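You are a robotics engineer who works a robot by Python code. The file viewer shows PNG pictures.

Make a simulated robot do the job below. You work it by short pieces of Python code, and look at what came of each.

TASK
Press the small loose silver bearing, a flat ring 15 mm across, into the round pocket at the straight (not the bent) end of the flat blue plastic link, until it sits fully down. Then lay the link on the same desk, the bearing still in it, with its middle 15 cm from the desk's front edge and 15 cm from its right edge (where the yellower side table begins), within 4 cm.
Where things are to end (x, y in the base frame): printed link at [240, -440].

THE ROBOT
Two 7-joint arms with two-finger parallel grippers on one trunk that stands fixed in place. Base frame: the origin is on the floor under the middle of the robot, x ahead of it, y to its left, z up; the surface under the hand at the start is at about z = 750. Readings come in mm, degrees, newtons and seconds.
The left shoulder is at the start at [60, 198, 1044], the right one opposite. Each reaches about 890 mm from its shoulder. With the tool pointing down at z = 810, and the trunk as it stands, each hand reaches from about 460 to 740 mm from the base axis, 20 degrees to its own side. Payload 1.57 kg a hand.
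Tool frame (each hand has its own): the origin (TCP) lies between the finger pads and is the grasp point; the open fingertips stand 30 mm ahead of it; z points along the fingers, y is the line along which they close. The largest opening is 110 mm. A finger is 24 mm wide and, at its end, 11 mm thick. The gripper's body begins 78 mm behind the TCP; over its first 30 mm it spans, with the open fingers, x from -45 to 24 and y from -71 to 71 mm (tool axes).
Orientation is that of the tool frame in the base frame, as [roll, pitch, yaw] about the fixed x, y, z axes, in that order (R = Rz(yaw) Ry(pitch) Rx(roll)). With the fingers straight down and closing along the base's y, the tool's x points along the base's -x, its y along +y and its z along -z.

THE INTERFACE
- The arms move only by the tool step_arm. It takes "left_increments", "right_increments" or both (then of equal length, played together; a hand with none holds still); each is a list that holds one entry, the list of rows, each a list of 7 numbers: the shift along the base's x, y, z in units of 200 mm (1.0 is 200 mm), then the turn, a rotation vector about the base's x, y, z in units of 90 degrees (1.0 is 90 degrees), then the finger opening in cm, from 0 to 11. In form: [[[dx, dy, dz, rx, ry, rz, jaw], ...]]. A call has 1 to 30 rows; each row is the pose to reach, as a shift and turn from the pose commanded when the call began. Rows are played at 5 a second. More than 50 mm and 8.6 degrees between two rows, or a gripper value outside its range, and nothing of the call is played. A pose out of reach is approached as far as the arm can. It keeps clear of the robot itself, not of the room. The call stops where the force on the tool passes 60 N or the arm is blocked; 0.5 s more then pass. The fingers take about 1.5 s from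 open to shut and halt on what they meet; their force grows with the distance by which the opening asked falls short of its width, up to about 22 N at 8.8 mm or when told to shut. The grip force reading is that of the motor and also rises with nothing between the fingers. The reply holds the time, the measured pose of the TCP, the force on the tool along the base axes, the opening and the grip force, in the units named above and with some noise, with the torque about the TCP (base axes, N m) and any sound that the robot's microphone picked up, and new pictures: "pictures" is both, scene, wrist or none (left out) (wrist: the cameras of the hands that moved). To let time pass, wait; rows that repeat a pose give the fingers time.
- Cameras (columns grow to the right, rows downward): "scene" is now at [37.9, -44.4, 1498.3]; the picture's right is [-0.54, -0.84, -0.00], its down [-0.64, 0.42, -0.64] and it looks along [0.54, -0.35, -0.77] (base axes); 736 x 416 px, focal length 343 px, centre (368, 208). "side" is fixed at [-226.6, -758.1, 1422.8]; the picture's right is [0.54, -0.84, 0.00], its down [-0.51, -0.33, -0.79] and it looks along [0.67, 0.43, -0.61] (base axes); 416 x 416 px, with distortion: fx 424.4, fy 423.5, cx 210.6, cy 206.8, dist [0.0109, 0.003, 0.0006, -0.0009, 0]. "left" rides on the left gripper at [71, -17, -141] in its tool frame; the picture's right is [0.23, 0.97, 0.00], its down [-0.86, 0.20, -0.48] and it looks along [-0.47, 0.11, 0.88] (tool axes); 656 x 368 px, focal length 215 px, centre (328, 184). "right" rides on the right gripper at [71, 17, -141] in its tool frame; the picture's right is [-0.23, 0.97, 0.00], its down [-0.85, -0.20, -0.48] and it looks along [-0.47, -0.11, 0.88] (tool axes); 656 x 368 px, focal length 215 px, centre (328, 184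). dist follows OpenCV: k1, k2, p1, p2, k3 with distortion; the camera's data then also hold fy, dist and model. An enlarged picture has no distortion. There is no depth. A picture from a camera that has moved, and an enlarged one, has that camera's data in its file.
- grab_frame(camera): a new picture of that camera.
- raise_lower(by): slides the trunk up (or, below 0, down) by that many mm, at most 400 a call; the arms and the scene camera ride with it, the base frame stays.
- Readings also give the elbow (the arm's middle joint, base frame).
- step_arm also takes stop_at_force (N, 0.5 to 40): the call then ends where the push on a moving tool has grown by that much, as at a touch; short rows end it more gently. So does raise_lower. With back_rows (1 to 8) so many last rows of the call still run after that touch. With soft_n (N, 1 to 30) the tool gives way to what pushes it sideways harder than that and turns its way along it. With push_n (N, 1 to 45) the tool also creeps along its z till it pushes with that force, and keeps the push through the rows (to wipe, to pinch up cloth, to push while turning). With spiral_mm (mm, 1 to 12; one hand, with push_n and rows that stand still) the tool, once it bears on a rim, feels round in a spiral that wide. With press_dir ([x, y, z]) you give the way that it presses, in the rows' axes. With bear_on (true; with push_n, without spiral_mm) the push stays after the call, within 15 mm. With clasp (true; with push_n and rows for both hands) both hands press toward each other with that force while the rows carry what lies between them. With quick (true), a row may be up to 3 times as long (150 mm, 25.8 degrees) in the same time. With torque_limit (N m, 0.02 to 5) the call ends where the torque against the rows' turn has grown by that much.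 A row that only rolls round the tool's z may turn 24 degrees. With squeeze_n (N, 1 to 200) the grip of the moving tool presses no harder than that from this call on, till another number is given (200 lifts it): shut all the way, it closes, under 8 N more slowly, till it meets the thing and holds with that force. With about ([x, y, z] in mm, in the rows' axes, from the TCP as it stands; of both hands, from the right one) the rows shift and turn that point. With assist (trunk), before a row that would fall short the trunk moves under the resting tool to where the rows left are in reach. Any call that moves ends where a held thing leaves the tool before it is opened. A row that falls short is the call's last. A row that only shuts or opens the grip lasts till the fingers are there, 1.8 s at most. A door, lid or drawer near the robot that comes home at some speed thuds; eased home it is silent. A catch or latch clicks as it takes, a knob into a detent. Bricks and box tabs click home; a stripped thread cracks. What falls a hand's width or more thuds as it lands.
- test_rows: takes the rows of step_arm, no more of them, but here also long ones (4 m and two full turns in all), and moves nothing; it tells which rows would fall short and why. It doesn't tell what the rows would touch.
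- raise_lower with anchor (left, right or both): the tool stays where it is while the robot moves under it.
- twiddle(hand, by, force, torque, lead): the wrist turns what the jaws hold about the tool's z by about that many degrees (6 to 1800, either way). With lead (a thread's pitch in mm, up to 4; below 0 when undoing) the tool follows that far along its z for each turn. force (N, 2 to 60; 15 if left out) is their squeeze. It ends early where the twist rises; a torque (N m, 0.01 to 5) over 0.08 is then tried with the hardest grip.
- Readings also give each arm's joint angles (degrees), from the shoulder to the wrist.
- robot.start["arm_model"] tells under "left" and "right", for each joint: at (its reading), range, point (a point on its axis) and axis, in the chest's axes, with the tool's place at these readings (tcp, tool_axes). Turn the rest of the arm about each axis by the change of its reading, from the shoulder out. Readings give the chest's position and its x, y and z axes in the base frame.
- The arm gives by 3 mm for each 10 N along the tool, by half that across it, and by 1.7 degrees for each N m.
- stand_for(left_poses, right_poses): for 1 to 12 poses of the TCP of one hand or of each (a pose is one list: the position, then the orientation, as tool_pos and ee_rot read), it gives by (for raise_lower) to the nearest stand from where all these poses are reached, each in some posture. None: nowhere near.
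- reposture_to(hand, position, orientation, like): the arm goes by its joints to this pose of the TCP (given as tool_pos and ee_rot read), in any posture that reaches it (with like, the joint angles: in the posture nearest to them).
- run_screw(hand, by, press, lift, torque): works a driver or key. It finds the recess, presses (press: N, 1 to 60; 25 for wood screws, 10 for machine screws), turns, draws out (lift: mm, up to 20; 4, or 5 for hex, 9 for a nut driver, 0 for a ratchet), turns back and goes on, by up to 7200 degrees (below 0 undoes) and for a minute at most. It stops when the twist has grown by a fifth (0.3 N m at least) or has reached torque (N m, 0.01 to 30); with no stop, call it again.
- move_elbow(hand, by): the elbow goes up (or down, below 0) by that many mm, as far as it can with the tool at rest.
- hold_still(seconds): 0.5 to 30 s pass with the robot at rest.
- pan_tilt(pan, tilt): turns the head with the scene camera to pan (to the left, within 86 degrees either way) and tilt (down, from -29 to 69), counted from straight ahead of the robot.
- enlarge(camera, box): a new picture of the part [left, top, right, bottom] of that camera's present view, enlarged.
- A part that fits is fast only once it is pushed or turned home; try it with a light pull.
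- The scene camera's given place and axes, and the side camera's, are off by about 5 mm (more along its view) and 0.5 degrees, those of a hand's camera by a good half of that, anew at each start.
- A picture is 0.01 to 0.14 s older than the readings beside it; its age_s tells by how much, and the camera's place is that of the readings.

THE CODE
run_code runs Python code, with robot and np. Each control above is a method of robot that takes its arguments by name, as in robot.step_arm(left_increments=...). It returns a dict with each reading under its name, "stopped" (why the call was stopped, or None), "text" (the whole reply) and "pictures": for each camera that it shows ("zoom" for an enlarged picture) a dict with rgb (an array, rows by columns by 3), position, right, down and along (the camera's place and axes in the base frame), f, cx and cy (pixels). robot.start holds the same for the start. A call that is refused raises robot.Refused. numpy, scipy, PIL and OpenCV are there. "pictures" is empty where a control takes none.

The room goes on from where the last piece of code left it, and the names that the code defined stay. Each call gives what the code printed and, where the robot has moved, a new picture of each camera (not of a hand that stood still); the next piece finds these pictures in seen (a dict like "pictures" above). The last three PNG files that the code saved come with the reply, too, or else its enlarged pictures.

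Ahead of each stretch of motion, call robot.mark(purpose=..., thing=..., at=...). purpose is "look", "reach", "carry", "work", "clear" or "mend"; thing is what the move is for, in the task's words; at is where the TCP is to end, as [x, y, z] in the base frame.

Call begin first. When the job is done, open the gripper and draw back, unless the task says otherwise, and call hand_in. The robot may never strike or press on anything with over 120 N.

Request:
begin()

```text
The code runs in /workdir/runs/start0.
t: 0.0
left_tool_pos: [385.0, -74.2, 1068.2]
left_ee_rot: [179.9, 0.1, -180.0]
left_contact_force: [0.2, -0.4, -0.1]
left_torque: [-0.02, -0.01, 0.01]
left_opening: 110.1
left_grip_force: 0.1
left_joint angles: [-58.9, 24.0, -15.3, 91.6, -8.2, 79.3, 46.7]
left_elbow: [148.5, 167.7, 1337.9]
right_tool_pos: [341.8, -409.7, 1060.0]
right_ee_rot: [180.0, -0.1, -179.9]
right_contact_force: [1.1, 0.0, -0.1]
right_torque: [0.0, -0.01, -0.01]
right_opening: 110.3
right_grip_force: 0.1
right_joint angles: [46.9, -14.3, 21.0, 107.8, -13.2, 76.9, -24.1]
right_elbow: [40.7, -265.1, 1344.0]
trunk travel left (down, up): [-492.0, 98.0]
chest position: [1.4, -1.6, 1043.1]
chest axes: [[1.0, 0.0, -0.0009], [0.0, 1.0, 0.001], [0.0009, -0.001, 1.0]]
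head pan, tilt: [-32.9, 50.1]
at 0 s; pictures: scene, right, left, side
```

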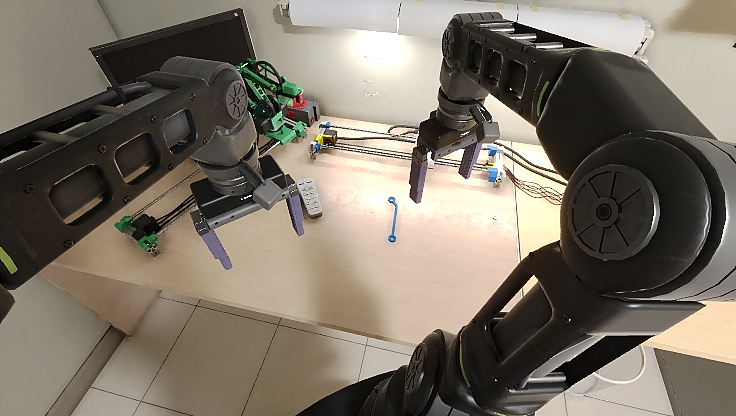

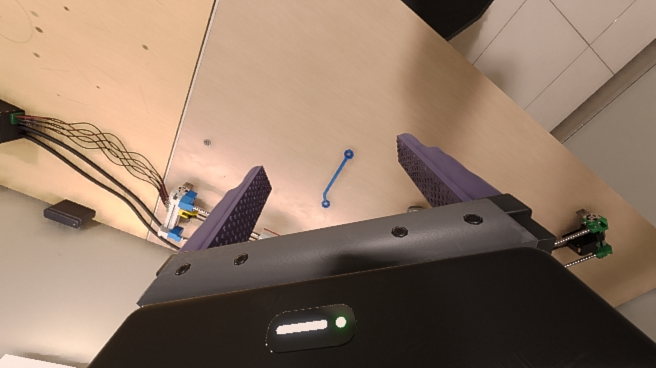

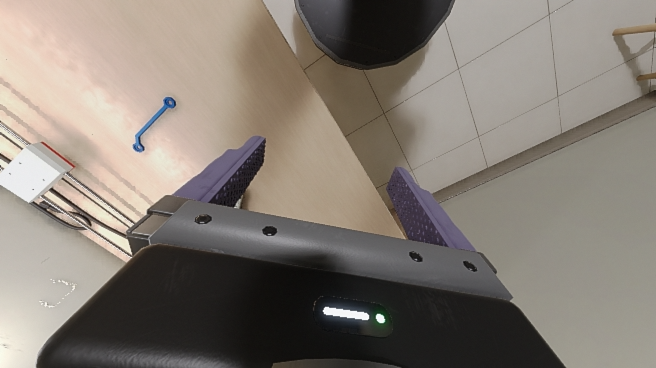

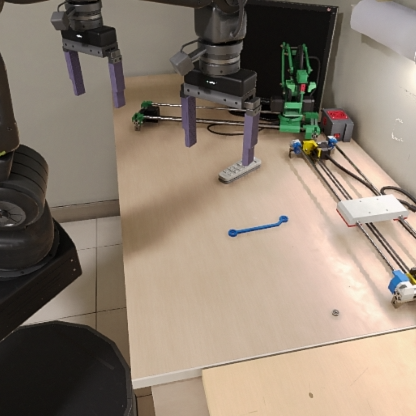

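```python
print(robot.start.keys())
for k,p in robot.start['pictures'].items():
    print(k,{a:b for a,b in p.items() if a!='rgb'})
print(robot.start['arm_model'])
from PIL import Image
Z={}
def zoom(cam,box,name):
    r=robot.enlarge(camera=cam,box=box)
    p=r['pictures']['zoom']; Z[name]=p
    Image.fromarray(p['rgb']).save(name+'.png')
    print(name,p['rgb'].shape,{a:b for a,b in p.items() if a!='rgb'})
    return p
zoom('scene',[358,185,428,255],'s_link')
zoom('side',[220,190,295,265],'d_link')
zoom('right',[303,143,373,213],'r_link')
```

```text
dict_keys(['stopped', 'text', 't', 'left_tool_pos', 'left_ee_rot', 'left_contact_force', 'left_torque', 'left_opening', 'left_grip_force', 'left_joint angles', 'left_elbow', 'right_tool_pos', 'right_ee_rot', 'right_contact_force', 'right_torque', 'right_opening', 'right_grip_force', 'right_joint angles', 'right_elbow', 'trunk travel left (down, up)', 'chest position', 'chest axes', 'head pan, tilt', 'pictures', 'arm_model'])
scene {'position': array([  37.9,  -44.4, 1498.3]), 'right': array([-5.430e-01, -8.397e-01, -3.000e-04]), 'down': array([-0.6446,  0.4171, -0.6407]), 'along': array([ 0.5381, -0.3477, -0.7678]), 'f': 342.7, 'cx': 368.0, 'cy': 208.0, 'age_s': 0.023}
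right {'position': array([ 272.2, -392.4, 1202.5]), 'right': array([0.2267, 0.974 , 0.0016]), 'down': array([ 0.8557, -0.2   ,  0.4772]), 'along': array([ 0.4651, -0.1069, -0.8788]), 'f': 214.6, 'cx': 328.0, 'cy': 184.0, 'age_s': 0.027}
left {'position': array([ 312.8,  -91.3, 1209.9]), 'right': array([-2.284e-01,  9.736e-01,  5.000e-04]), 'down': array([0.8546, 0.2002, 0.479 ]), 'along': array([ 0.4663,  0.1098, -0.8778]), 'f': 214.6, 'cx': 328.0, 'cy': 184.0, 'age_s': 0.044}
side {'position': array([-226.6, -758.1, 1422.8]), 'right': array([ 0.5431, -0.8397,  0.    ]), 'down': array([-0.5118, -0.331 , -0.7928]), 'along': array([ 0.6657,  0.4306, -0.6095]), 'f': 424.4, 'cx': 210.6, 'cy': 206.8, 'fy': 423.5, 'dist': array([ 0.0109,  0.003 ,  0.0006, -0.0009,  0.    ]), 'model': 'radial', 'age_s': 0.047}
{'left': {'at': [-58.93, 24.04, -15.26, 91.64, -8.24, 79.3, 46.72], 'range': [[-129.0, 129.0], [-84.0, 118.0], [-147.0, 147.0], [2.0, 147.0], [-164.0, 164.0], [-81.0, 81.0], [-172.0, 172.0]], 'point': [[59.2, 144.3, -150.4], [59.1, 199.5, 0.1], [78.4, 198.2, 90.4], [148.1, 169.4, 295.6], [228.6, 91.5, 311.1], [382.1, -71.5, 269.3], [382.3, -71.6, 199.3]], 'axis': [[-0.0008, 0.3438, 0.939], [0.8567, 0.4846, -0.1767], [-0.2093, 0.0136, -0.9778], [0.7024, 0.6978, -0.1407], [-0.6741, 0.7155, 0.1835], [0.7279, 0.6857, 0.0002], [-0.0017, 0.0015, 1.0]], 'slides': [False, False, False, False, False, False, False], 'tcp': [382.6, -71.9, 26.3], 'tool_axes': [[-1.0, -0.0002, -0.0017], [-0.0002, 1.0, -0.0015], [0.0017, -0.0015, -1.0]]}, 'right': {'at': [46.87, -14.32, 21.02, 107.81, -13.22, 76.92, -24.07], 'range': [[-129.0, 129.0], [-84.0, 118.0], [-147.0, 147.0], [2.0, 147.0], [-164.0, 164.0], [-81.0, 81.0], [-172.0, 172.0]], 'point': [[59.2, -142.6, -150.1], [59.1, -197.4, 0.5], [43.4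, -212.3, 90.3], [38.5, -264.1, 302.6], [137.7, -317.4, 312.7], [340.5, -407.8, 261.5], [340.5, -407.9, 191.5]], 'axis': [[0.0008, 0.342, -0.9397], [0.7296, 0.6424, 0.2344], [-0.17, -0.1617, 0.9721], [0.4434, 0.8684, 0.222], [0.8899, -0.3968, -0.2251], [0.4071, 0.9134, -0.0008], [0.0009, -0.0012, -1.0]], 'slides': [False, False, False, False, False, False, False], 'tcp': [340.7, -408.1, 18.5], 'tool_axes': [[-1.0, -0.0009, -0.0009], [-0.0009, 1.0, -0.0012], [0.0009, -0.0012, -1.0]]}}
s_link (416, 736, 3) {'position': array([  37.9,  -44.4, 1498.3]), 'right': array([-5.430e-01, -8.397e-01, -3.000e-04]), 'down': array([-0.6446,  0.4171, -0.6407]), 'along': array([ 0.5381, -0.3477, -0.7678]), 'f': 2036.6, 'cx': 219.4, 'cy': 136.7, 'age_s': 0.023}
d_link (416, 416, 3) {'position': array([-226.6, -758.1, 1422.8]), 'right': array([ 0.5431, -0.8397,  0.    ]), 'down': array([-0.5118, -0.331 , -0.7928]), 'along': array([ 0.6657,  0.4306, -0.6095]), 'f': 2350.7, 'cx': -51.9, 'cy': 93.2, 'age_s': 0.047}
r_link (368, 656, 3) {'position': array([ 272.2, -392.4, 1202.5]), 'right': array([0.2267, 0.974 , 0.0016]), 'down': array([ 0.8557, -0.2   ,  0.4772]), 'along': array([ 0.4651, -0.1069, -0.8788]), 'f': 1128.3, 'cx': 275.4, 'cy': 215.5, 'age_s': 0.027}
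at 0 s; pictures: s_link.png, d_link.png, r_link.png
```

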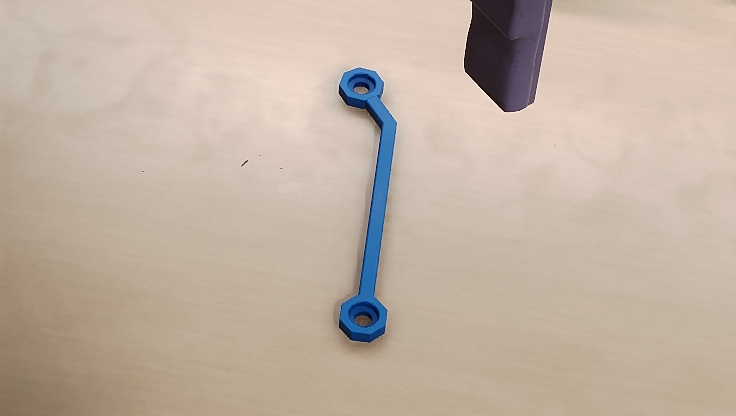

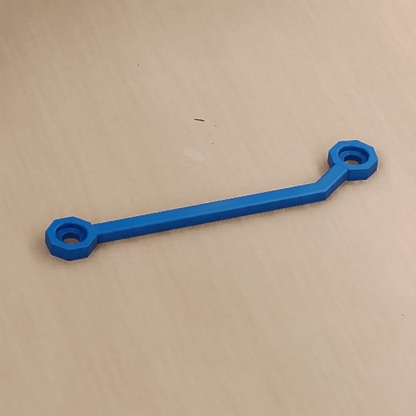

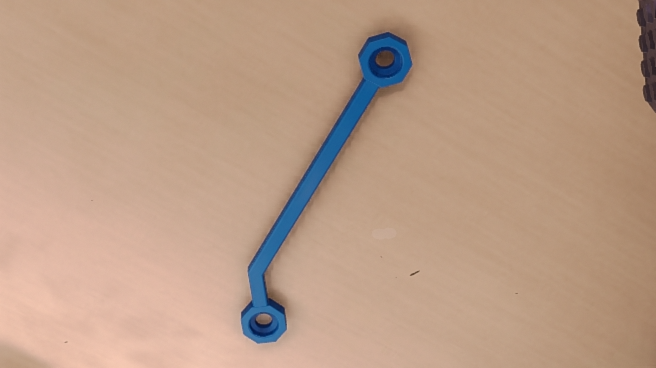

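```python
zoom('scene',[475,198,515,238],'s_b')
zoom('side',[316,293,356,333],'d_b')
zoom('right',[187,122,227,162],'r_b')
```

```text
s_b (416, 736, 3) {'position': array([  37.9,  -44.4, 1498.3]), 'right': array([-5.430e-01, -8.397e-01, -3.000e-04]), 'down': array([-0.6446,  0.4171, -0.6407]), 'along': array([ 0.5381, -0.3477, -0.7678]), 'f': 3564.0, 'cx': -952.8, 'cy': 104.0, 'age_s': 0.023}
d_b (416, 416, 3) {'position': array([-226.6, -758.1, 1422.8]), 'right': array([ 0.5431, -0.8397,  0.    ]), 'down': array([-0.5118, -0.331 , -0.7928]), 'along': array([ 0.6657,  0.4306, -0.6095]), 'f': 4407.0, 'cx': -1093.1, 'cy': -895.1, 'age_s': 0.047}
r_b (368, 656, 3) {'position': array([ 272.2, -392.4, 1202.5]), 'right': array([0.2267, 0.974 , 0.0016]), 'down': array([ 0.8557, -0.2   ,  0.4772]), 'along': array([ 0.4651, -0.1069, -0.8788]), 'f': 1974.4, 'cx': 1441.2, 'cy': 570.4, 'age_s': 0.027}
at 0 s; pictures: s_b.png, d_b.png, r_b.png
```

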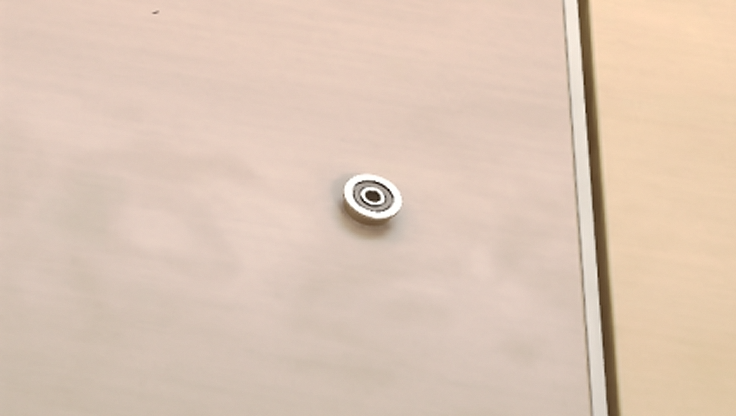

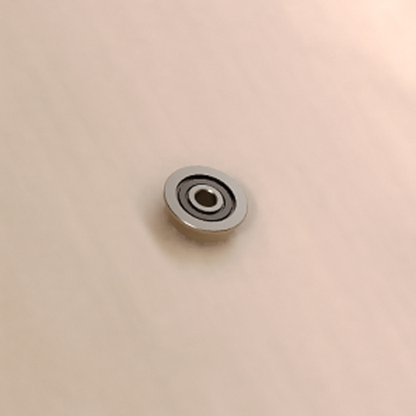

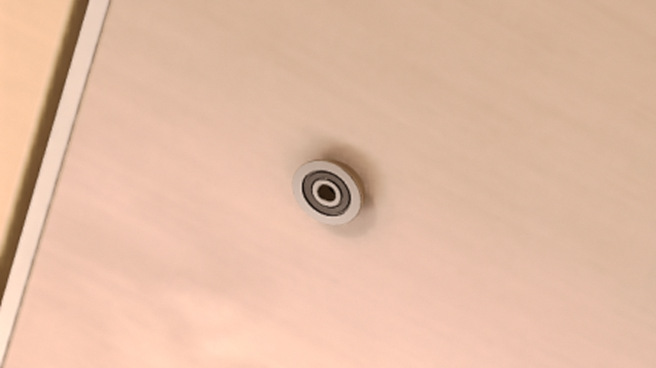

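```python
def ray(p,u,v):
    d=np.array(p['along'])+np.array(p['right'])*(u-p['cx'])/p['f']+np.array(p['down'])*(v-p['cy'])/p.get('fy',p['f'])
    return np.array(p['position'],float),d/np.linalg.norm(d)
def onz(p,u,v,z):
    o,d=ray(p,u,v); return o+d*(z-o[2])/d[2]
def tri(rs):
    A=np.zeros((3,3));b=np.zeros(3)
    for o,d in rs:
        M=np.eye(3)-np.outer(d,d);A+=M;b+=M@o
    x=np.linalg.solve(A,b)
    return x,[np.linalg.norm(np.cross(x-o,d)) for o,d in rs]
def proj(p,X):
    v=np.array(X)-p['position']; z=v@p['along']
    return np.array([p['cx']+p['f']*(v@p['right'])/z,p['cy']+p.get('fy',p['f'])*(v@p['down'])/z]).T
np.set_printoptions(precision=2,suppress=True)
obs={'bearing':[('s_b',373,196),('d_b',206,198),('r_b',327,192)],
'straight':[('s_link',363,314),('d_link',70,233),('r_link',385.5,62)],
'bent':[('s_link',361,83),('d_link',354,155),('r_link',264,324)]}
for k,o in obs.items():
    print(k,tri([ray(Z[n],u,v) for n,u,v in o]))
    for n,u,v in o: print('  ',n,onz(Z[n],u,v,756))
P=robot.start['pictures']
for u,v in [(132,380),(118,200),(200,368),(400,329)]: print(onz(P['side'],u,v,750))
for u,v in [(55,265),(410,341),(520,255),(513,170)]: print(onz(P['scene'],u,v,750))
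zoom('left',[150,85,188,123],'l_s')
zoom('right',[334,140,363,169],'r_s')
zoom('side',[218,218,248,248],'d_s')
```

```text
bearing (array([ 350.51, -673.85,  750.  ]), [np.float64(9.559489866752898), np.float64(4.655403070923911), np.float64(5.860325597486244)])
   s_b [ 340.2  -658.81  756.  ]
   d_b [ 351.45 -674.58  756.  ]
   r_b [ 351.82 -676.63  756.  ]
straight (array([ 446.88, -383.62,  751.31]), [np.float64(6.026081769098544), np.float64(3.478767305033151), np.float64(2.8471149695366287)])
   s_link [ 437.8  -378.41  756.  ]
   d_link [ 447.08 -385.05  756.  ]
   r_link [ 447.67 -385.14  756.  ]
bent (array([ 561.9 , -464.01,  751.77]), [np.float64(8.28905364103751), np.float64(3.696051839626435), np.float64(4.675097278496828)])
   s_link [ 549.3  -456.69  756.  ]
   d_link [ 562.57 -465.18  756.  ]
   r_link [ 564.4  -465.29  756.  ]
[  29.77 -433.32  750.  ]
[399.58 -60.09 750.  ]
[ 111.05 -517.72  750.  ]
[ 383.7  -789.92  750.  ]
[831.35 373.89 750.  ]
[ 200.88 -256.96  750.  ]
[ 220.52 -624.06  750.  ]
[ 445.75 -848.91  750.  ]
l_s (368, 656, 3) {'position': array([ 312.8,  -91.3, 1209.9]), 'right': array([-0.23,  0.97,  0.  ]), 'down': array([0.85, 0.2 , 0.48]), 'along': array([ 0.47,  0.11, -0.88]), 'f': 2078.4, 'cx': 1867.8, 'cy': 958.7, 'age_s': 0.044}
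r_s (368, 656, 3) {'position': array([ 272.2, -392.4, 1202.5]), 'right': array([0.23, 0.97, 0.  ]), 'down': array([ 0.86, -0.2 ,  0.48]), 'along': array([ 0.47, -0.11, -0.88]), 'f': 2723.4, 'cx': 67.9, 'cy': 558.3, 'age_s': 0.027}
d_s (416, 416, 3) {'position': array([-226.6, -758.1, 1422.8]), 'right': array([ 0.54, -0.84,  0.  ]), 'down': array([-0.51, -0.33, -0.79]), 'along': array([ 0.67,  0.43, -0.61]), 'f': 5880.0, 'cx': -102.1, 'cy': -155.9, 'age_s': 0.047}
at 0 s; pictures: l_s.png, r_s.png, d_s.png
```

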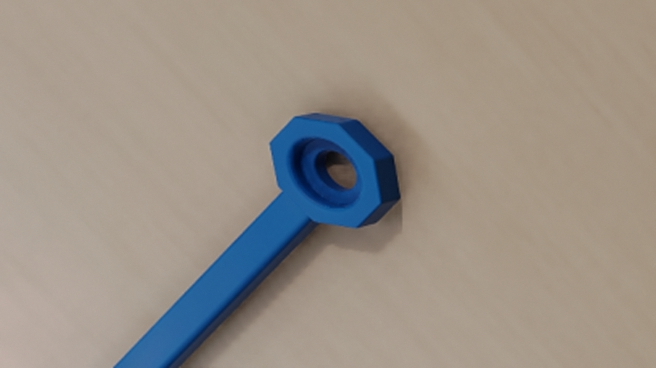

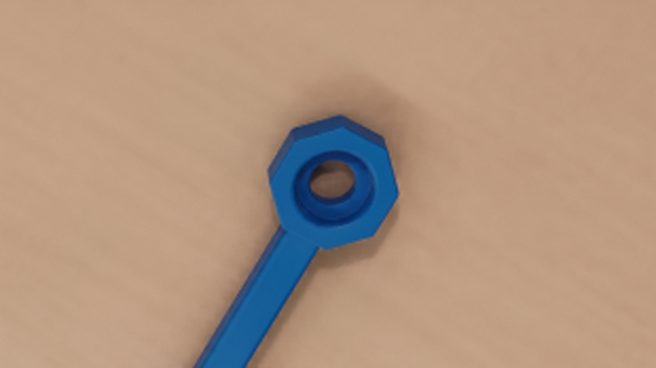

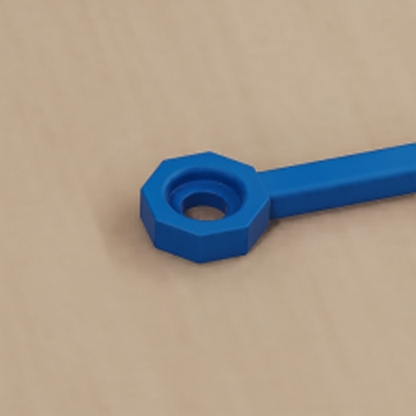

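```python
print(tri([ray(Z[n],u,v) for n,u,v in [('l_s',326,172),('r_s',333,188),('d_s',203,194)]]))
print(tri([ray(Z[n],u,v) for n,u,v in [('l_s',326,172),('r_s',333,188)]]))
zoom('side',[170,85,270,185],'d_f')
zoom('right',[215,150,295,230],'r_f1')
zoom('right',[380,120,460,200],'r_f2')
```

```text
(array([ 446.68, -385.44,  756.83]), [np.float64(0.38720217106393895), np.float64(0.6480490035075991), np.float64(0.3299314670640763)])
(array([ 446.54, -385.22,  757.68]), [np.float64(0.44855853861845374), np.float64(0.4485585386183691)])
d_f (416, 416, 3) {'position': array([-226.6, -758.1, 1422.8]), 'right': array([ 0.54, -0.84,  0.  ]), 'down': array([-0.51, -0.33, -0.79]), 'along': array([ 0.67,  0.43, -0.61]), 'f': 1762.1, 'cx': 168.8, 'cy': 506.6, 'age_s': 0.047}
r_f1 (368, 656, 3) {'position': array([ 272.2, -392.4, 1202.5]), 'right': array([0.23, 0.97, 0.  ]), 'down': array([ 0.86, -0.2 ,  0.48]), 'along': array([ 0.47, -0.11, -0.88]), 'f': 987.2, 'cx': 663.8, 'cy': 156.4, 'age_s': 0.027}
r_f2 (368, 656, 3) {'position': array([ 272.2, -392.4, 1202.5]), 'right': array([0.23, 0.97, 0.  ]), 'down': array([ 0.86, -0.2 ,  0.48]), 'along': array([ 0.47, -0.11, -0.88]), 'f': 987.2, 'cx': -95.2, 'cy': 294.4, 'age_s': 0.027}
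at 0 s; pictures: d_f.png, r_f1.png, r_f2.png
```

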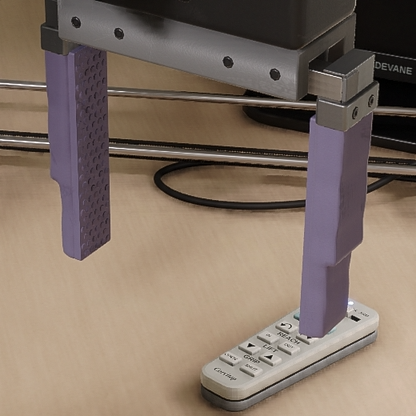

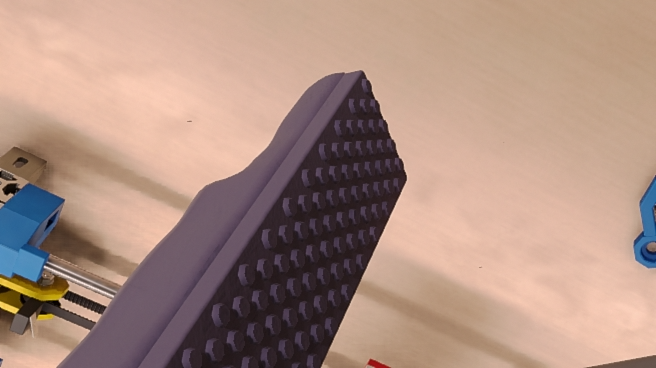

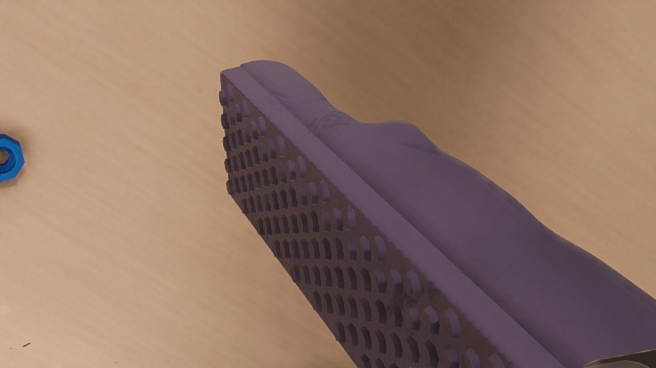

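```python
from scipy.spatial.transform import Rotation as Rot
a=onz(Z['r_link'],385.5,62,757); b=onz(Z['r_link'],256,273,756)
print(a,b,np.degrees(np.arctan2(*(b-a)[[1,0]])))
print('rig end',tri([ray(P['side'],400,283),ray(P['right'],186,200)]))
print('remote',onz(P['side'],240,172,765))
def Rm(e): return Rot.from_euler('xyz',e,degrees=True)
for pos in [[351.6,-675.5,781],[447,-385,786],[447,-385,815],[502,-430,782],[240,-440,782],[240,-440,860]]:
    r=robot.stand_for(right_poses=[pos+[180,0,141]]); print(pos,r['text'])
p0=np.array(robot.start['right_tool_pos'])
rows=[]
for pos in [[351.6,-675.5,815],[351.6,-675.5,781],[351.6,-675.5,815],[447,-385,815],[447,-385,786],[502,-430,810],[502,-430,782],[502,-430,810],[240,-440,810],[240,-440,782],[240,-440,880]]:
    rows.append(list((np.array(pos)-p0)/200)+[0,0,-39/90,4])
print(robot.test_rows(right_increments=[rows])['text'])
```

```text
[ 447.28 -385.15  757.  ] [ 535.97 -462.33  756.  ] -41.02845208835747
rig end (array([ 454.47, -761.36,  795.52]), [np.float64(0.4131530346342625), np.float64(0.413153034634306)])
remote [ 674.12 -275.19  765.  ]
[351.6, -675.5, 781] by: 0.0
[447, -385, 786] by: 0.0
[447, -385, 815] by: 0.0
[502, -430, 782] by: 0.0
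[240, -440, 782] by: 0.0
[240, -440, 860] by: 0.0
every row is in reach
at 0 s; pictures: scene, side
```

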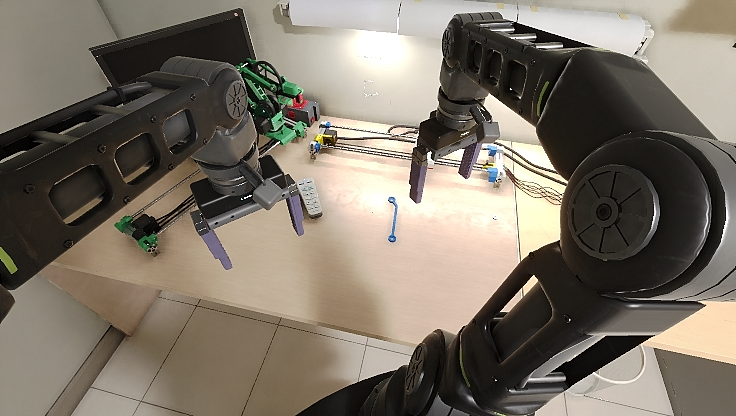

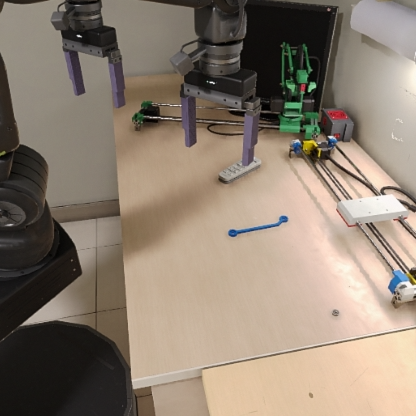

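```python
def zq(cam,box,name):
    r=robot.enlarge(camera=cam,box=[int(round(x)) for x in box])
    p=r['pictures']['zoom']; Z[name]=p
    return p
def save(name): Image.fromarray(Z[name]['rgb']).save(name+'.png')
zq('right',[95,20,195,76],'r0_spots')
zq('right',[311,189,340,218],'r0_bent')
cmd=np.array(robot.start['right_tool_pos'],float)
LOG=[]
def show(r):
    LOG.append(r)
    print('t',r['t'],'stopped',r['stopped'],'pos',r['right_tool_pos'],'rot',r['right_ee_rot'],'F',r['right_contact_force'],'T',r['right_torque'],'open',r['right_opening'],'grip',r['right_grip_force'])
def sm(s): return s*s*(3-2*s)
goal=np.array([351.6,-675.8,805.])
robot.mark(purpose='reach',thing='small silver bearing',at=[351.6,-675.8,782])
N=16; rows=[]
c1=cmd+ (goal-cmd)*np.array([0.9,0.9,0.55])
for i in range(1,N+1):
    s=sm(i/N)
    p=(1-s)**2*cmd+2*s*(1-s)*c1+s*s*goal
    rows.append(list((p-cmd)/200)+[0,0,-41/90*s,11+(3.0-11)*min(1,i/12)])
r=robot.step_arm(right_increments=[rows],pictures='wrist'); show(r); cmd=goal.copy()
print(r['text'])
H1=r
uv=proj(r['pictures']['right'],[351.6,-675.8,755]);print(uv)
zq('right',[uv[0]-54,uv[1]-26,uv[0]+55,uv[1]+35],'h1');save('h1')
```

```text
t 4.3 stopped None pos [352.6, -674.3, 807.2] rot [-179.9, -0.2, 138.9] F [-1.1, 0.3, -0.1] T [0.03, 0.0, 0.02] open 29.8 grip 0.1
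t: 4.3
left_tool_pos: [385.2, -74.1, 1067.8]
left_ee_rot: [179.8, 0.0, -180.0]
left_contact_force: [-0.1, 1.0, -0.7]
left_torque: [0.0, -0.05, -0.03]
left_opening: 110.1
left_grip_force: 0.0
left_joint angles: [-58.9, 23.9, -15.3, 91.8, -8.3, 79.2, 46.7]
left_elbow: [147.1, 168.6, 1342.2]
right_tool_pos: [352.6, -674.3, 807.2]
right_ee_rot: [-179.9, -0.2, 138.9]
right_contact_force: [-1.1, 0.3, -0.1]
right_torque: [0.03, 0.0, 0.02]
right_opening: 29.8
right_grip_force: 0.1
right_joint angles: [59.3, 33.8, 4.0, 73.8, -16.3, 56.6, -8.1]
right_elbow: [164.9, -443.0, 1205.3]
right joints allow a turn about the tool's z of: [210.0, -180.0]
trunk travel left (down, up): [-492.0, 98.0]
chest position: [1.1, -1.8, 1043.5]
chest axes: [[1.0, 0.0, -0.0011], [0.0, 1.0, 0.0017], [0.0011, -0.0017, 1.0]]
head pan, tilt: [-32.9, 50.1]
[327.65 155.03]
at 4 s; pictures: scene, right, side, h1.png
```

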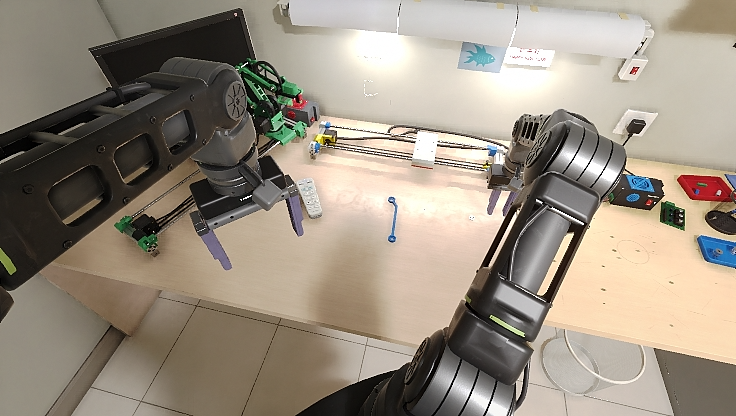

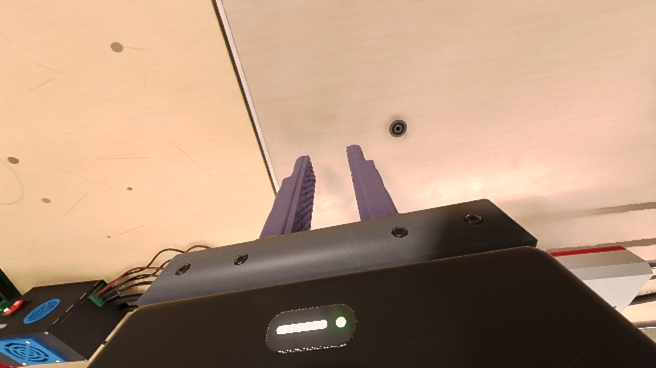

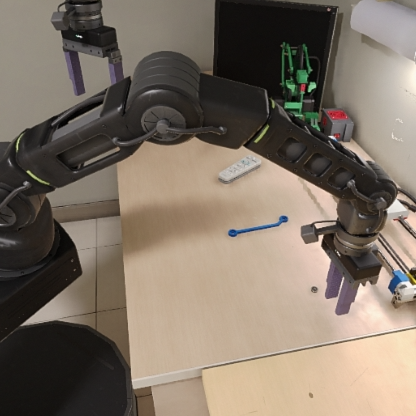

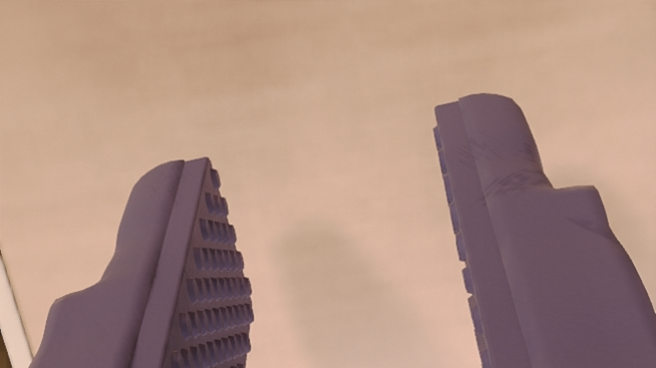

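```python
zq('right',[398-27,128-15,398+27,128+15],'h1b');save('h1b')
zq('side',[294,270,334,310],'d_b2');save('d_b2')
zq('scene',[452,197,492,237],'s_b2');save('s_b2')
print(onz(seen['right'],398,128,755),onz(seen['side'],314,290,755))
```

```text
[ 387.43 -618.21  755.  ] [ 382.05 -617.61  755.  ]
at 4 s; pictures: h1b.png, d_b2.png, s_b2.png
```

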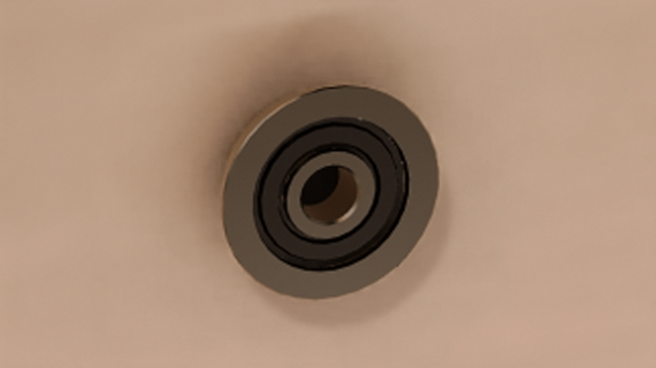

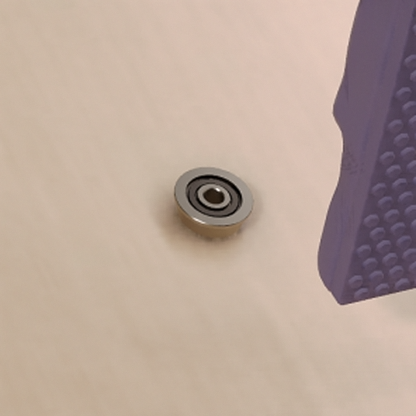

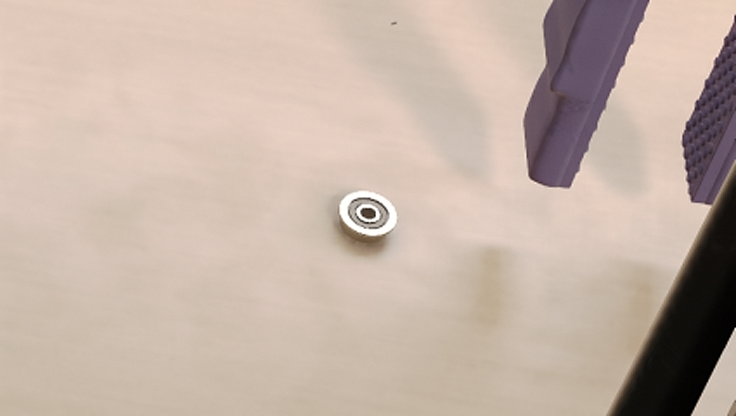

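```python
zq('right',[0,25,340,215],'r1_spots');save('r1_spots');save('r0_spots')
zq('right',[270,135,390,240],'h1f');save('h1f')
def camtool(r,p):
    R=Rm(r['right_ee_rot']).as_matrix(); t=np.array(r['right_tool_pos'])
    return R.T@(p['position']-t), R.T@np.array([p['right'],p['down'],p['along']]).T
np.set_printoptions(precision=4,suppress=True)
print(camtool(robot.start,P['right']));print(camtool(H1,H1['pictures']['right']))
for n in ['h1','h1b','r1_spots','h1f']: print(Z[n]['position'],Z[n]['along'])
print(H1['pictures']['right']['position'],seen['right']['position'])
g=robot.grab_frame(camera='right');print(g.keys(),g['text'])
```

```text
(array([  69.8183,   17.4214, -142.3784]), array([[-0.2284, -0.8545, -0.4664],
       [ 0.9736, -0.2015, -0.1077],
       [-0.002 , -0.4787,  0.878 ]]))
(array([  70.9065,   15.8252, -140.0812]), array([[-0.2258, -0.8558, -0.4655],
       [ 0.9742, -0.1966, -0.1109],
       [ 0.0033, -0.4785,  0.8781]]))
[ 310.1 -615.9  947.5] [ 0.2746 -0.3887 -0.8795]
[ 310.1 -615.9  947.5] [ 0.2746 -0.3887 -0.8795]
[ 310.1 -615.9  947.5] [ 0.2746 -0.3887 -0.8795]
[ 310.1 -615.9  947.5] [ 0.2746 -0.3887 -0.8795]
[ 310.1 -615.9  947.5] [ 310.1 -615.9  947.5]
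dict_keys(['stopped', 'text', 'taken', 'pictures']) taken
at 4 s; pictures: r1_spots.png, r0_spots.png, h1f.png
```

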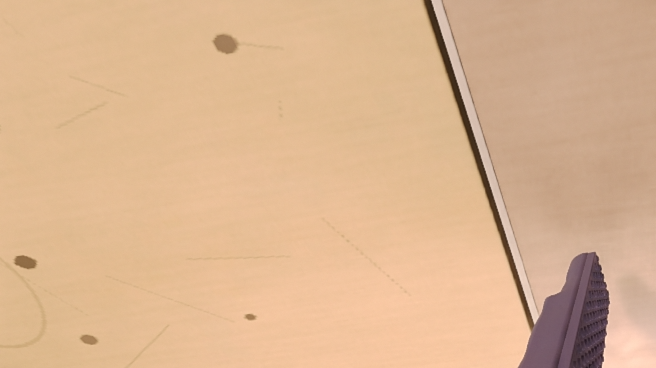

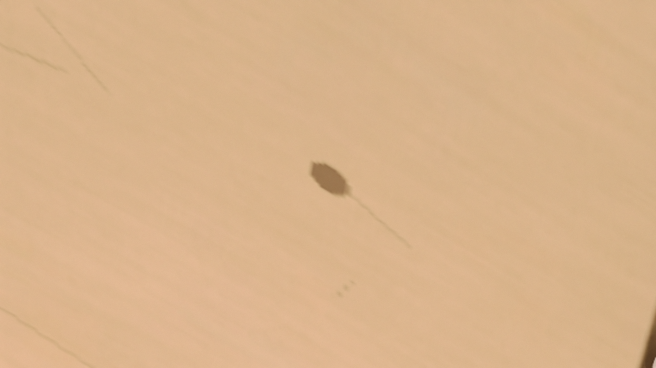

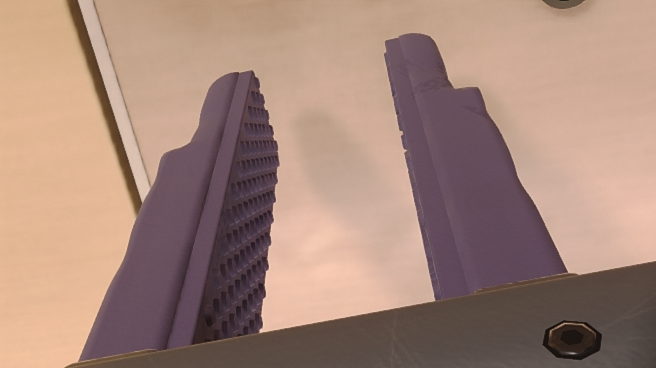

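```python
np.set_printoptions(precision=2,suppress=True)
pairs=[(('r0_spots',329,179),('r1_spots',225.5,43.5)),(('r0_spots',411,247),('r1_spots',284,48.5)),(('r0_spots',107,91),('r1_spots',106,102)),(('r0_spots',37,7),('r1_spots',57,127)),(('r0_spots',67,72),('r1_spots',125,95.5)),(('r0_spots',346,288),('r1_spots',280,108))]
Z['r0']=P['right']
pairs+=[(('r0',39,29.5),('r1_spots',25,262)),(('r0',37,54.5),('r1_spots',89,340)),(('r0',85,63),('r1_spots',250.5,317))]
for a,b in pairs:
    print(onz(Z[a[0]],*a[1:],750),onz(Z[b[0]],*b[1:],750),tri([ray(Z[a[0]],*a[1:]),ray(Z[b[0]],*b[1:])]))
Rc=Rot.from_matrix((camtool(robot.start,P['right'])[1]+camtool(H1,H1['pictures']['right'])[1])/2).as_matrix()
tc=np.array([71,17,-141.])
def toolcam(p): return dict(position=tc,right=Rc[:,0],down=Rc[:,1],along=Rc[:,2],f=p['f'],cx=p['cx'],cy=p['cy'])
for n,u,v in [('r_f1',363,71),('r_f1',407,177),('r_f2',221,71),('r_f2',228,192),('h1',208,157),('h1',435,106)]:
    print(n,onz(toolcam(Z[n]),u,v,30))
print(onz(Z['h1b'],331,194,755),onz(Z['d_b2'],214,195,755),tri([ray(Z['h1b'],331,194),ray(Z['d_b2'],214,195)]))
pts=[(222,210),(439,175),(350,85),(312,299),(250,133),(410,250),(415,113),(245,270)]
q=np.array([onz(Z['h1b'],u,v,755) for u,v in pts])
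def circ(q):
    A=np.c_[2*q[:,:2],np.ones(len(q))];s=np.linalg.lstsq(A,(q[:,:2]**2).sum(1),rcond=None)[0]
    rr=np.sqrt(s[2]+s[0]**2+s[1]**2);return s[:2],2*rr,np.std(np.linalg.norm(q[:,:2]-s[:2],axis=1))
print(circ(q))
```

```text
[ 167.76 -701.62  750.  ] [ 167.08 -701.69  750.  ] (array([ 167.9 , -701.13,  750.97]), [np.float64(0.150519683682134), np.float64(0.15051968368247073)])
[ 186.93 -689.44  750.  ] [ 186.83 -689.56  750.  ] (array([ 186.89, -689.49,  750.03]), [np.float64(0.06600201722773075), np.float64(0.06600201722755403)])
[ 137.09 -746.53  750.  ] [ 129.54 -755.05  750.  ] (array([ 138.01, -745.99,  756.58]), [np.float64(3.6467264174309895), np.float64(3.6467264174311693)])
[ 117.51 -751.68  750.  ] [ 112.78 -779.39  750.  ] (array([ 113.96, -769.49,  744.98]), [np.float64(10.839239898229973), np.float64(10.83923989823)])
[ 131.14 -753.91  750.  ] [ 135.93 -747.36  750.  ] (array([ 131.33, -752.57,  747.19]), [np.float64(2.8466189839842904), np.float64(2.8466189839842957)])
[ 191.6  -713.05  750.  ] [ 191.08 -713.42  750.  ] (array([ 191.59, -712.91,  750.57]), [np.float64(0.23076888377054697), np.float64(0.23076888377069463)])
[ 103.6  -863.41  750.  ] [ 102.21 -866.22  750.  ] (array([ 104.15, -863.04,  751.48]), [np.float64(0.8429705981519069), np.float64(0.8429705981520881)])
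[ 133.35 -898.33  750.  ] [ 132.81 -903.12  750.  ] (array([ 133.92, -899.37,  750.93]), [np.float64(1.5059548657297068), np.float64(1.505954865729616)])
[ 164.33 -824.18  750.  ] [ 204.45 -832.28  750.  ] (array([ 135.74, -959.08,  621.91]), [np.float64(9.788746615806472), np.float64(9.788746615806724)])
r_f1 [ 10.95 -55.32  30.  ]
r_f1 [-12.69 -55.26  30.  ]
r_f2 [11.17 59.94 30.  ]
r_f2 [-12.23  59.43  30.  ]
h1 [ 11.14 -13.95  30.  ]
h1 [11.23 18.5  30.  ]
[ 388.13 -618.61  755.  ] [ 386.05 -617.18  755.  ] (array([ 388.43, -617.68,  753.05]), [np.float64(1.0605849398031377), np.float64(1.0605849398030494)])
(array([ 388.05, -618.65]), np.float64(15.704501184864325), np.float64(0.028143510821270187))
at 4 s; pictures: none, as the robot has not moved
```

```python
from scipy.ndimage import map_coordinates, gaussian_filter
from scipy.optimize import least_squares
import cv2
def fitcircle(p,c,rad,z,w=0.8,angs=None,sign=0,it=3,draw=None):
    img=gaussian_filter(p['rgb'].astype(float),(1,1,0))
    if angs is None: angs=np.arange(0,360,5)
    c=np.array(c[:2],float)
    for k in range(it):
        q=[]
        for a in np.radians(angs):
            rs=np.linspace(rad-w,rad+w,65)
            X=np.c_[c[0]+rs*np.cos(a),c[1]+rs*np.sin(a),np.full(len(rs),z)]
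            uv=proj(p,X)-0.5
            pr=np.array([map_coordinates(img[...,ch],[uv[:,1],uv[:,0]],order=3,prefilter=False) for ch in range(3)])
            g=np.gradient(pr,axis=1); g=np.linalg.norm(g,axis=0) if sign==0 else sign*g.sum(0)
            q.append(X[np.argmax(g)])
        q=np.array(q)
        s=least_squares(lambda x:np.linalg.norm(q[:,:2]-x[:2],axis=1)-x[2],[*c,rad],loss='cauchy',f_scale=0.05)
        c=s.x[:2];rad=s.x[2];w=max(0.35,w*0.6)
    if draw:
        im=p['rgb'].copy()
        for u,v in proj(p,q)-0.5: cv2.circle(im,(int(round(u)),int(round(v))),1,(0,255,0),-1)
        Image.fromarray(im).save(draw+'.png')
    return c,round(2*rad,3),round(float(np.median(abs(s.fun))),3)
for n,u,v in [('r_b',327,192),('h1b',331,194),('d_b',206,198),('d_b2',214,195),('s_b',373,196),('s_b2',368,213)]:
    print(n,fitcircle(Z[n],onz(Z[n],u,v,755),7.6,755),Z[n]['position'][2]-755)
```

```text
r_b (array([ 352.1 , -677.57]), np.float64(15.453), 0.045) 447.5
h1b (array([ 388.12, -618.68]), np.float64(15.712), 0.022) 192.5
d_b (array([ 352.28, -674.35]), np.float64(15.152), 0.05) 667.8
d_b2 (array([ 385.83, -617.27]), np.float64(15.114), 0.061) 667.8
s_b (array([ 340.6 , -659.65]), np.float64(14.897), 0.034) 743.3
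s_b2 (array([ 374.23, -604.  ]), np.float64(14.934), 0.034) 743.5999999999999
at 4 s; pictures: none, as the robot has not moved
```

```python
tc2=np.array([69.6,14.3,-135.9])
def toolcam(p): return dict(rgb=p['rgb'],position=tc2,right=Rc[:,0],down=Rc[:,1],along=Rc[:,2],f=p['f'],cx=p['cx'],cy=p['cy'])
R0=Rm([180,0,139]).as_matrix()
def camTCP(p):
    R=np.array([p['right'],p['down'],p['along']]).T@Rc.T
    return p['position']-R@tc, Rot.from_matrix(R)
pt=toolcam(Z['h1b']); c,D,_=fitcircle(pt,onz(pt,331,194,49.5),7.6,49.5)
t,R=camTCP(Z['h1b']); d=R.apply([c[0],c[1],49.5]); print(c,D,t,R.as_euler('xyz',degrees=True),t+d)
goal=np.array([cmd[0]+d[0],cmd[1]+d[1],790.]);print(goal)
def bez(pts,N,jaw,rot=(0,0,0),**kw):
    global cmd
    pts=[cmd]+[np.array(p,float) for p in pts]; rows=[]
    for i in range(1,N+1):
        s=sm(i/N); q=pts
        while len(q)>1: q=[(1-s)*a+s*b for a,b in zip(q[:-1],q[1:])]
        j=jaw(i/N) if callable(jaw) else jaw
        rows.append([float(x) for x in list((q[0]-cmd)/200)+list(np.array(rot)/90*s)+[j]])
    r=robot.step_arm(right_increments=[rows],pictures='wrist',**kw); show(r)
    t,R=camTCP(r['pictures']['right']); print('   camTCP',t,R.as_euler('xyz',degrees=True))
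    cmd=pts[-1].copy() if not r['stopped'] else np.array(r['right_tool_pos'],float)
    return r
robot.mark(purpose='reach',thing='small silver bearing',at=[float(goal[0]),float(goal[1]),782])
H2=bez([[goal[0],goal[1],805],goal],7,3.0)
zq('right',[276,135,385,196],'h2');save('h2')
```

```text
[10.22 62.51] 15.179 [ 351.67 -675.39  806.28] [-179.75   -0.24  138.98] [ 384.68 -621.54  756.55]
[ 384.62 -621.95  790.  ]
t 5.9 stopped None pos [383.7, -623.0, 790.2] rot [-179.8, -0.3, 138.9] F [0.6, 0.6, 0.5] T [0.02, -0.02, 0.02] open 29.8 grip 0.0
   camTCP [ 383.87 -621.35  790.45] [-179.78   -0.26  139.07]
at 6 s; pictures: scene, right, side, h2.png
```

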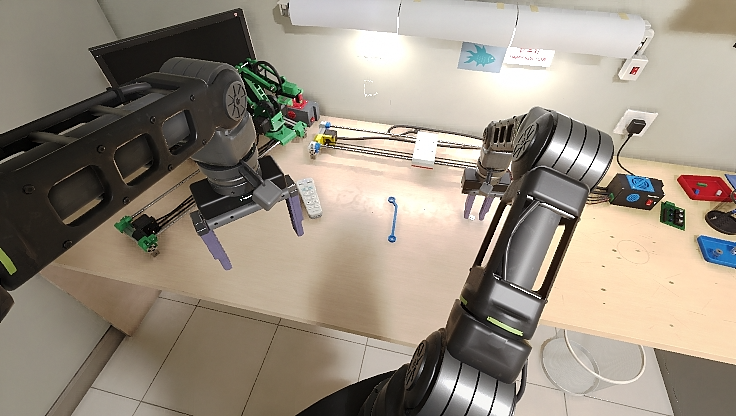

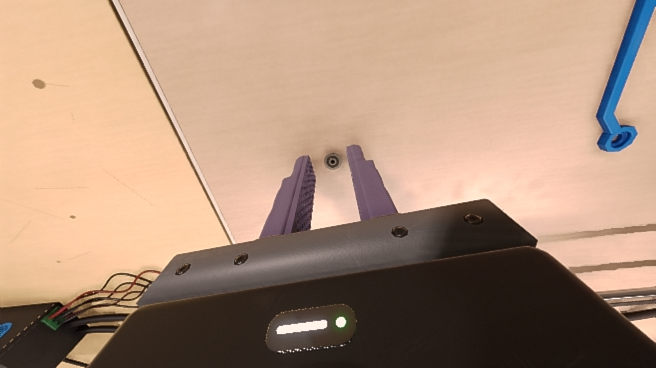

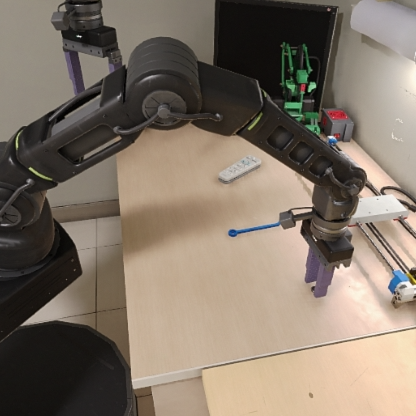

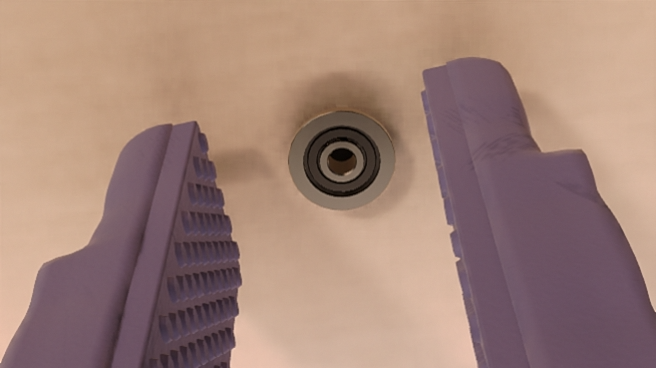

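```python
zq('right',[305,146,359,176],'h2b')
pt=toolcam(Z['h2b'])
for z in (32,34,36): print(z,fitcircle(pt,onz(pt,340,184,z),7.6,z,draw='h2bf'))
zq('side',[290,262,340,312],'d_b3');save('d_b3')
zq('scene',[450,193,500,233],'s_b3');save('s_b3')
```

```text
32 (array([0.39, 2.21]), np.float64(15.036), 0.023)
34 (array([-0.44,  2.06]), np.float64(15.214), 0.022)
36 (array([-1.26,  1.92]), np.float64(15.394), 0.022)
at 6 s; pictures: h2bf.png, d_b3.png, s_b3.png
```

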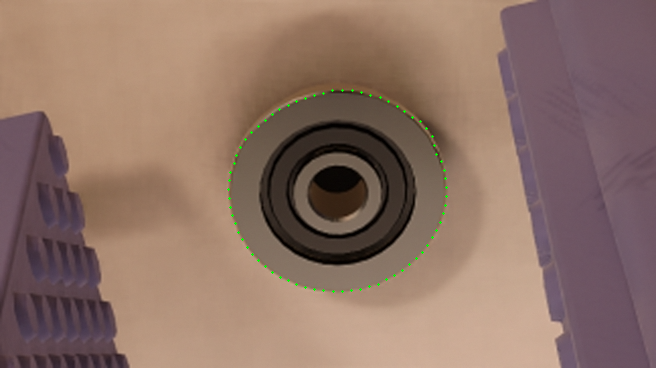

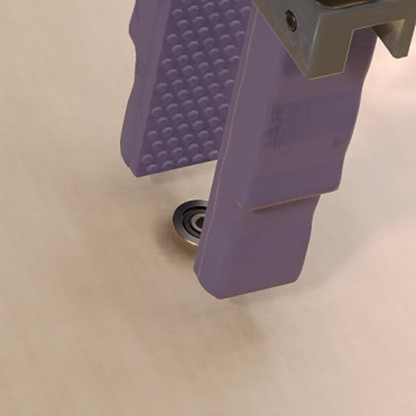

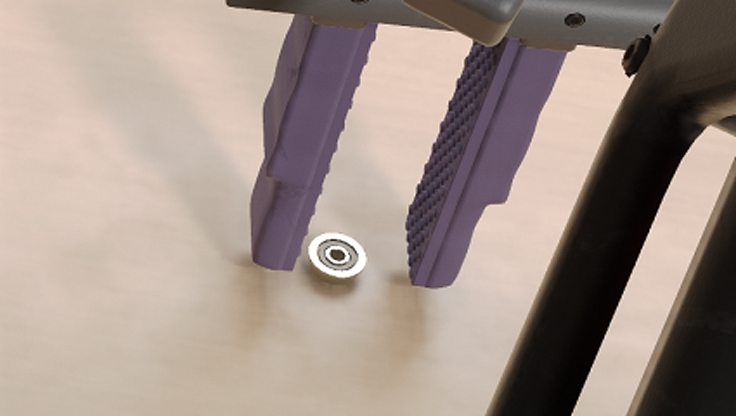

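```python
def rowsmove(ds,jaws,**kw):
    global cmd
    if np.isscalar(jaws): jaws=[jaws]*len(ds)
    rows=[[float(x) for x in list(np.array(d[:3])/200)+(list(np.array(d[3:])/90) if len(d)>3 else [0,0,0])+[j]] for d,j in zip(ds,jaws)]
    r=robot.step_arm(right_increments=[rows],pictures='wrist',**kw); show(r)
    t,R=camTCP(r['pictures']['right']); print('   camTCP',t,R.as_euler('xyz',degrees=True))
    extra=[l for l in r['text'].split('\n') if not l.startswith(('left','right','chest','head','trunk','t:'))]
    if extra: print(extra)
    cmd=cmd+np.array(ds[-1][:3]) if not r['stopped'] else t.copy()
    return r
dxy=R0@np.array([0,2.1,0])
ds=[dxy*min(1,(i+1)/3)+[0,0,-z] for i,z in enumerate([1.5,3,4.5,5.5,6.3,7.1,7.9,8.7,9.5,10.3,11.1,11.9,12.7,13.5])]
H3=rowsmove(ds,3.0,stop_at_force=3)
zq('right',[305,146,359,176],'h3b')
pt=toolcam(Z['h3b'])
for z in (25,): print(z,fitcircle(pt,[0,0],7.6,z,w=1.5,it=4,draw='h3bf'))
zq('scene',[450,193,500,233],'s_b4');save('s_b4')
```

```text
t 9.2 stopped stopped in row 14 (right hand): the force on the tool changed by as much as was asked; the commanded pose now lies on the row's line, as far along as the tool got pos [385.8, -620.5, 780.9] rot [-179.8, -0.3, 139.1] F [0.2, 1.7, 1.8] T [0.04, 0.0, 0.02] open 29.9 grip 0.1
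   camTCP [ 385.14 -619.46  780.88] [-179.86   -0.29  139.08]
["stopped in row 14 (right hand): the force on the tool changed by as much as was asked; the commanded pose now lies on the row's line, as far along as the tool got"]
25 (array([ 0.07, -0.29]), np.float64(13.249), 0.099)
at 9 s; pictures: scene, right, side, h3bf.png, s_b4.png
```

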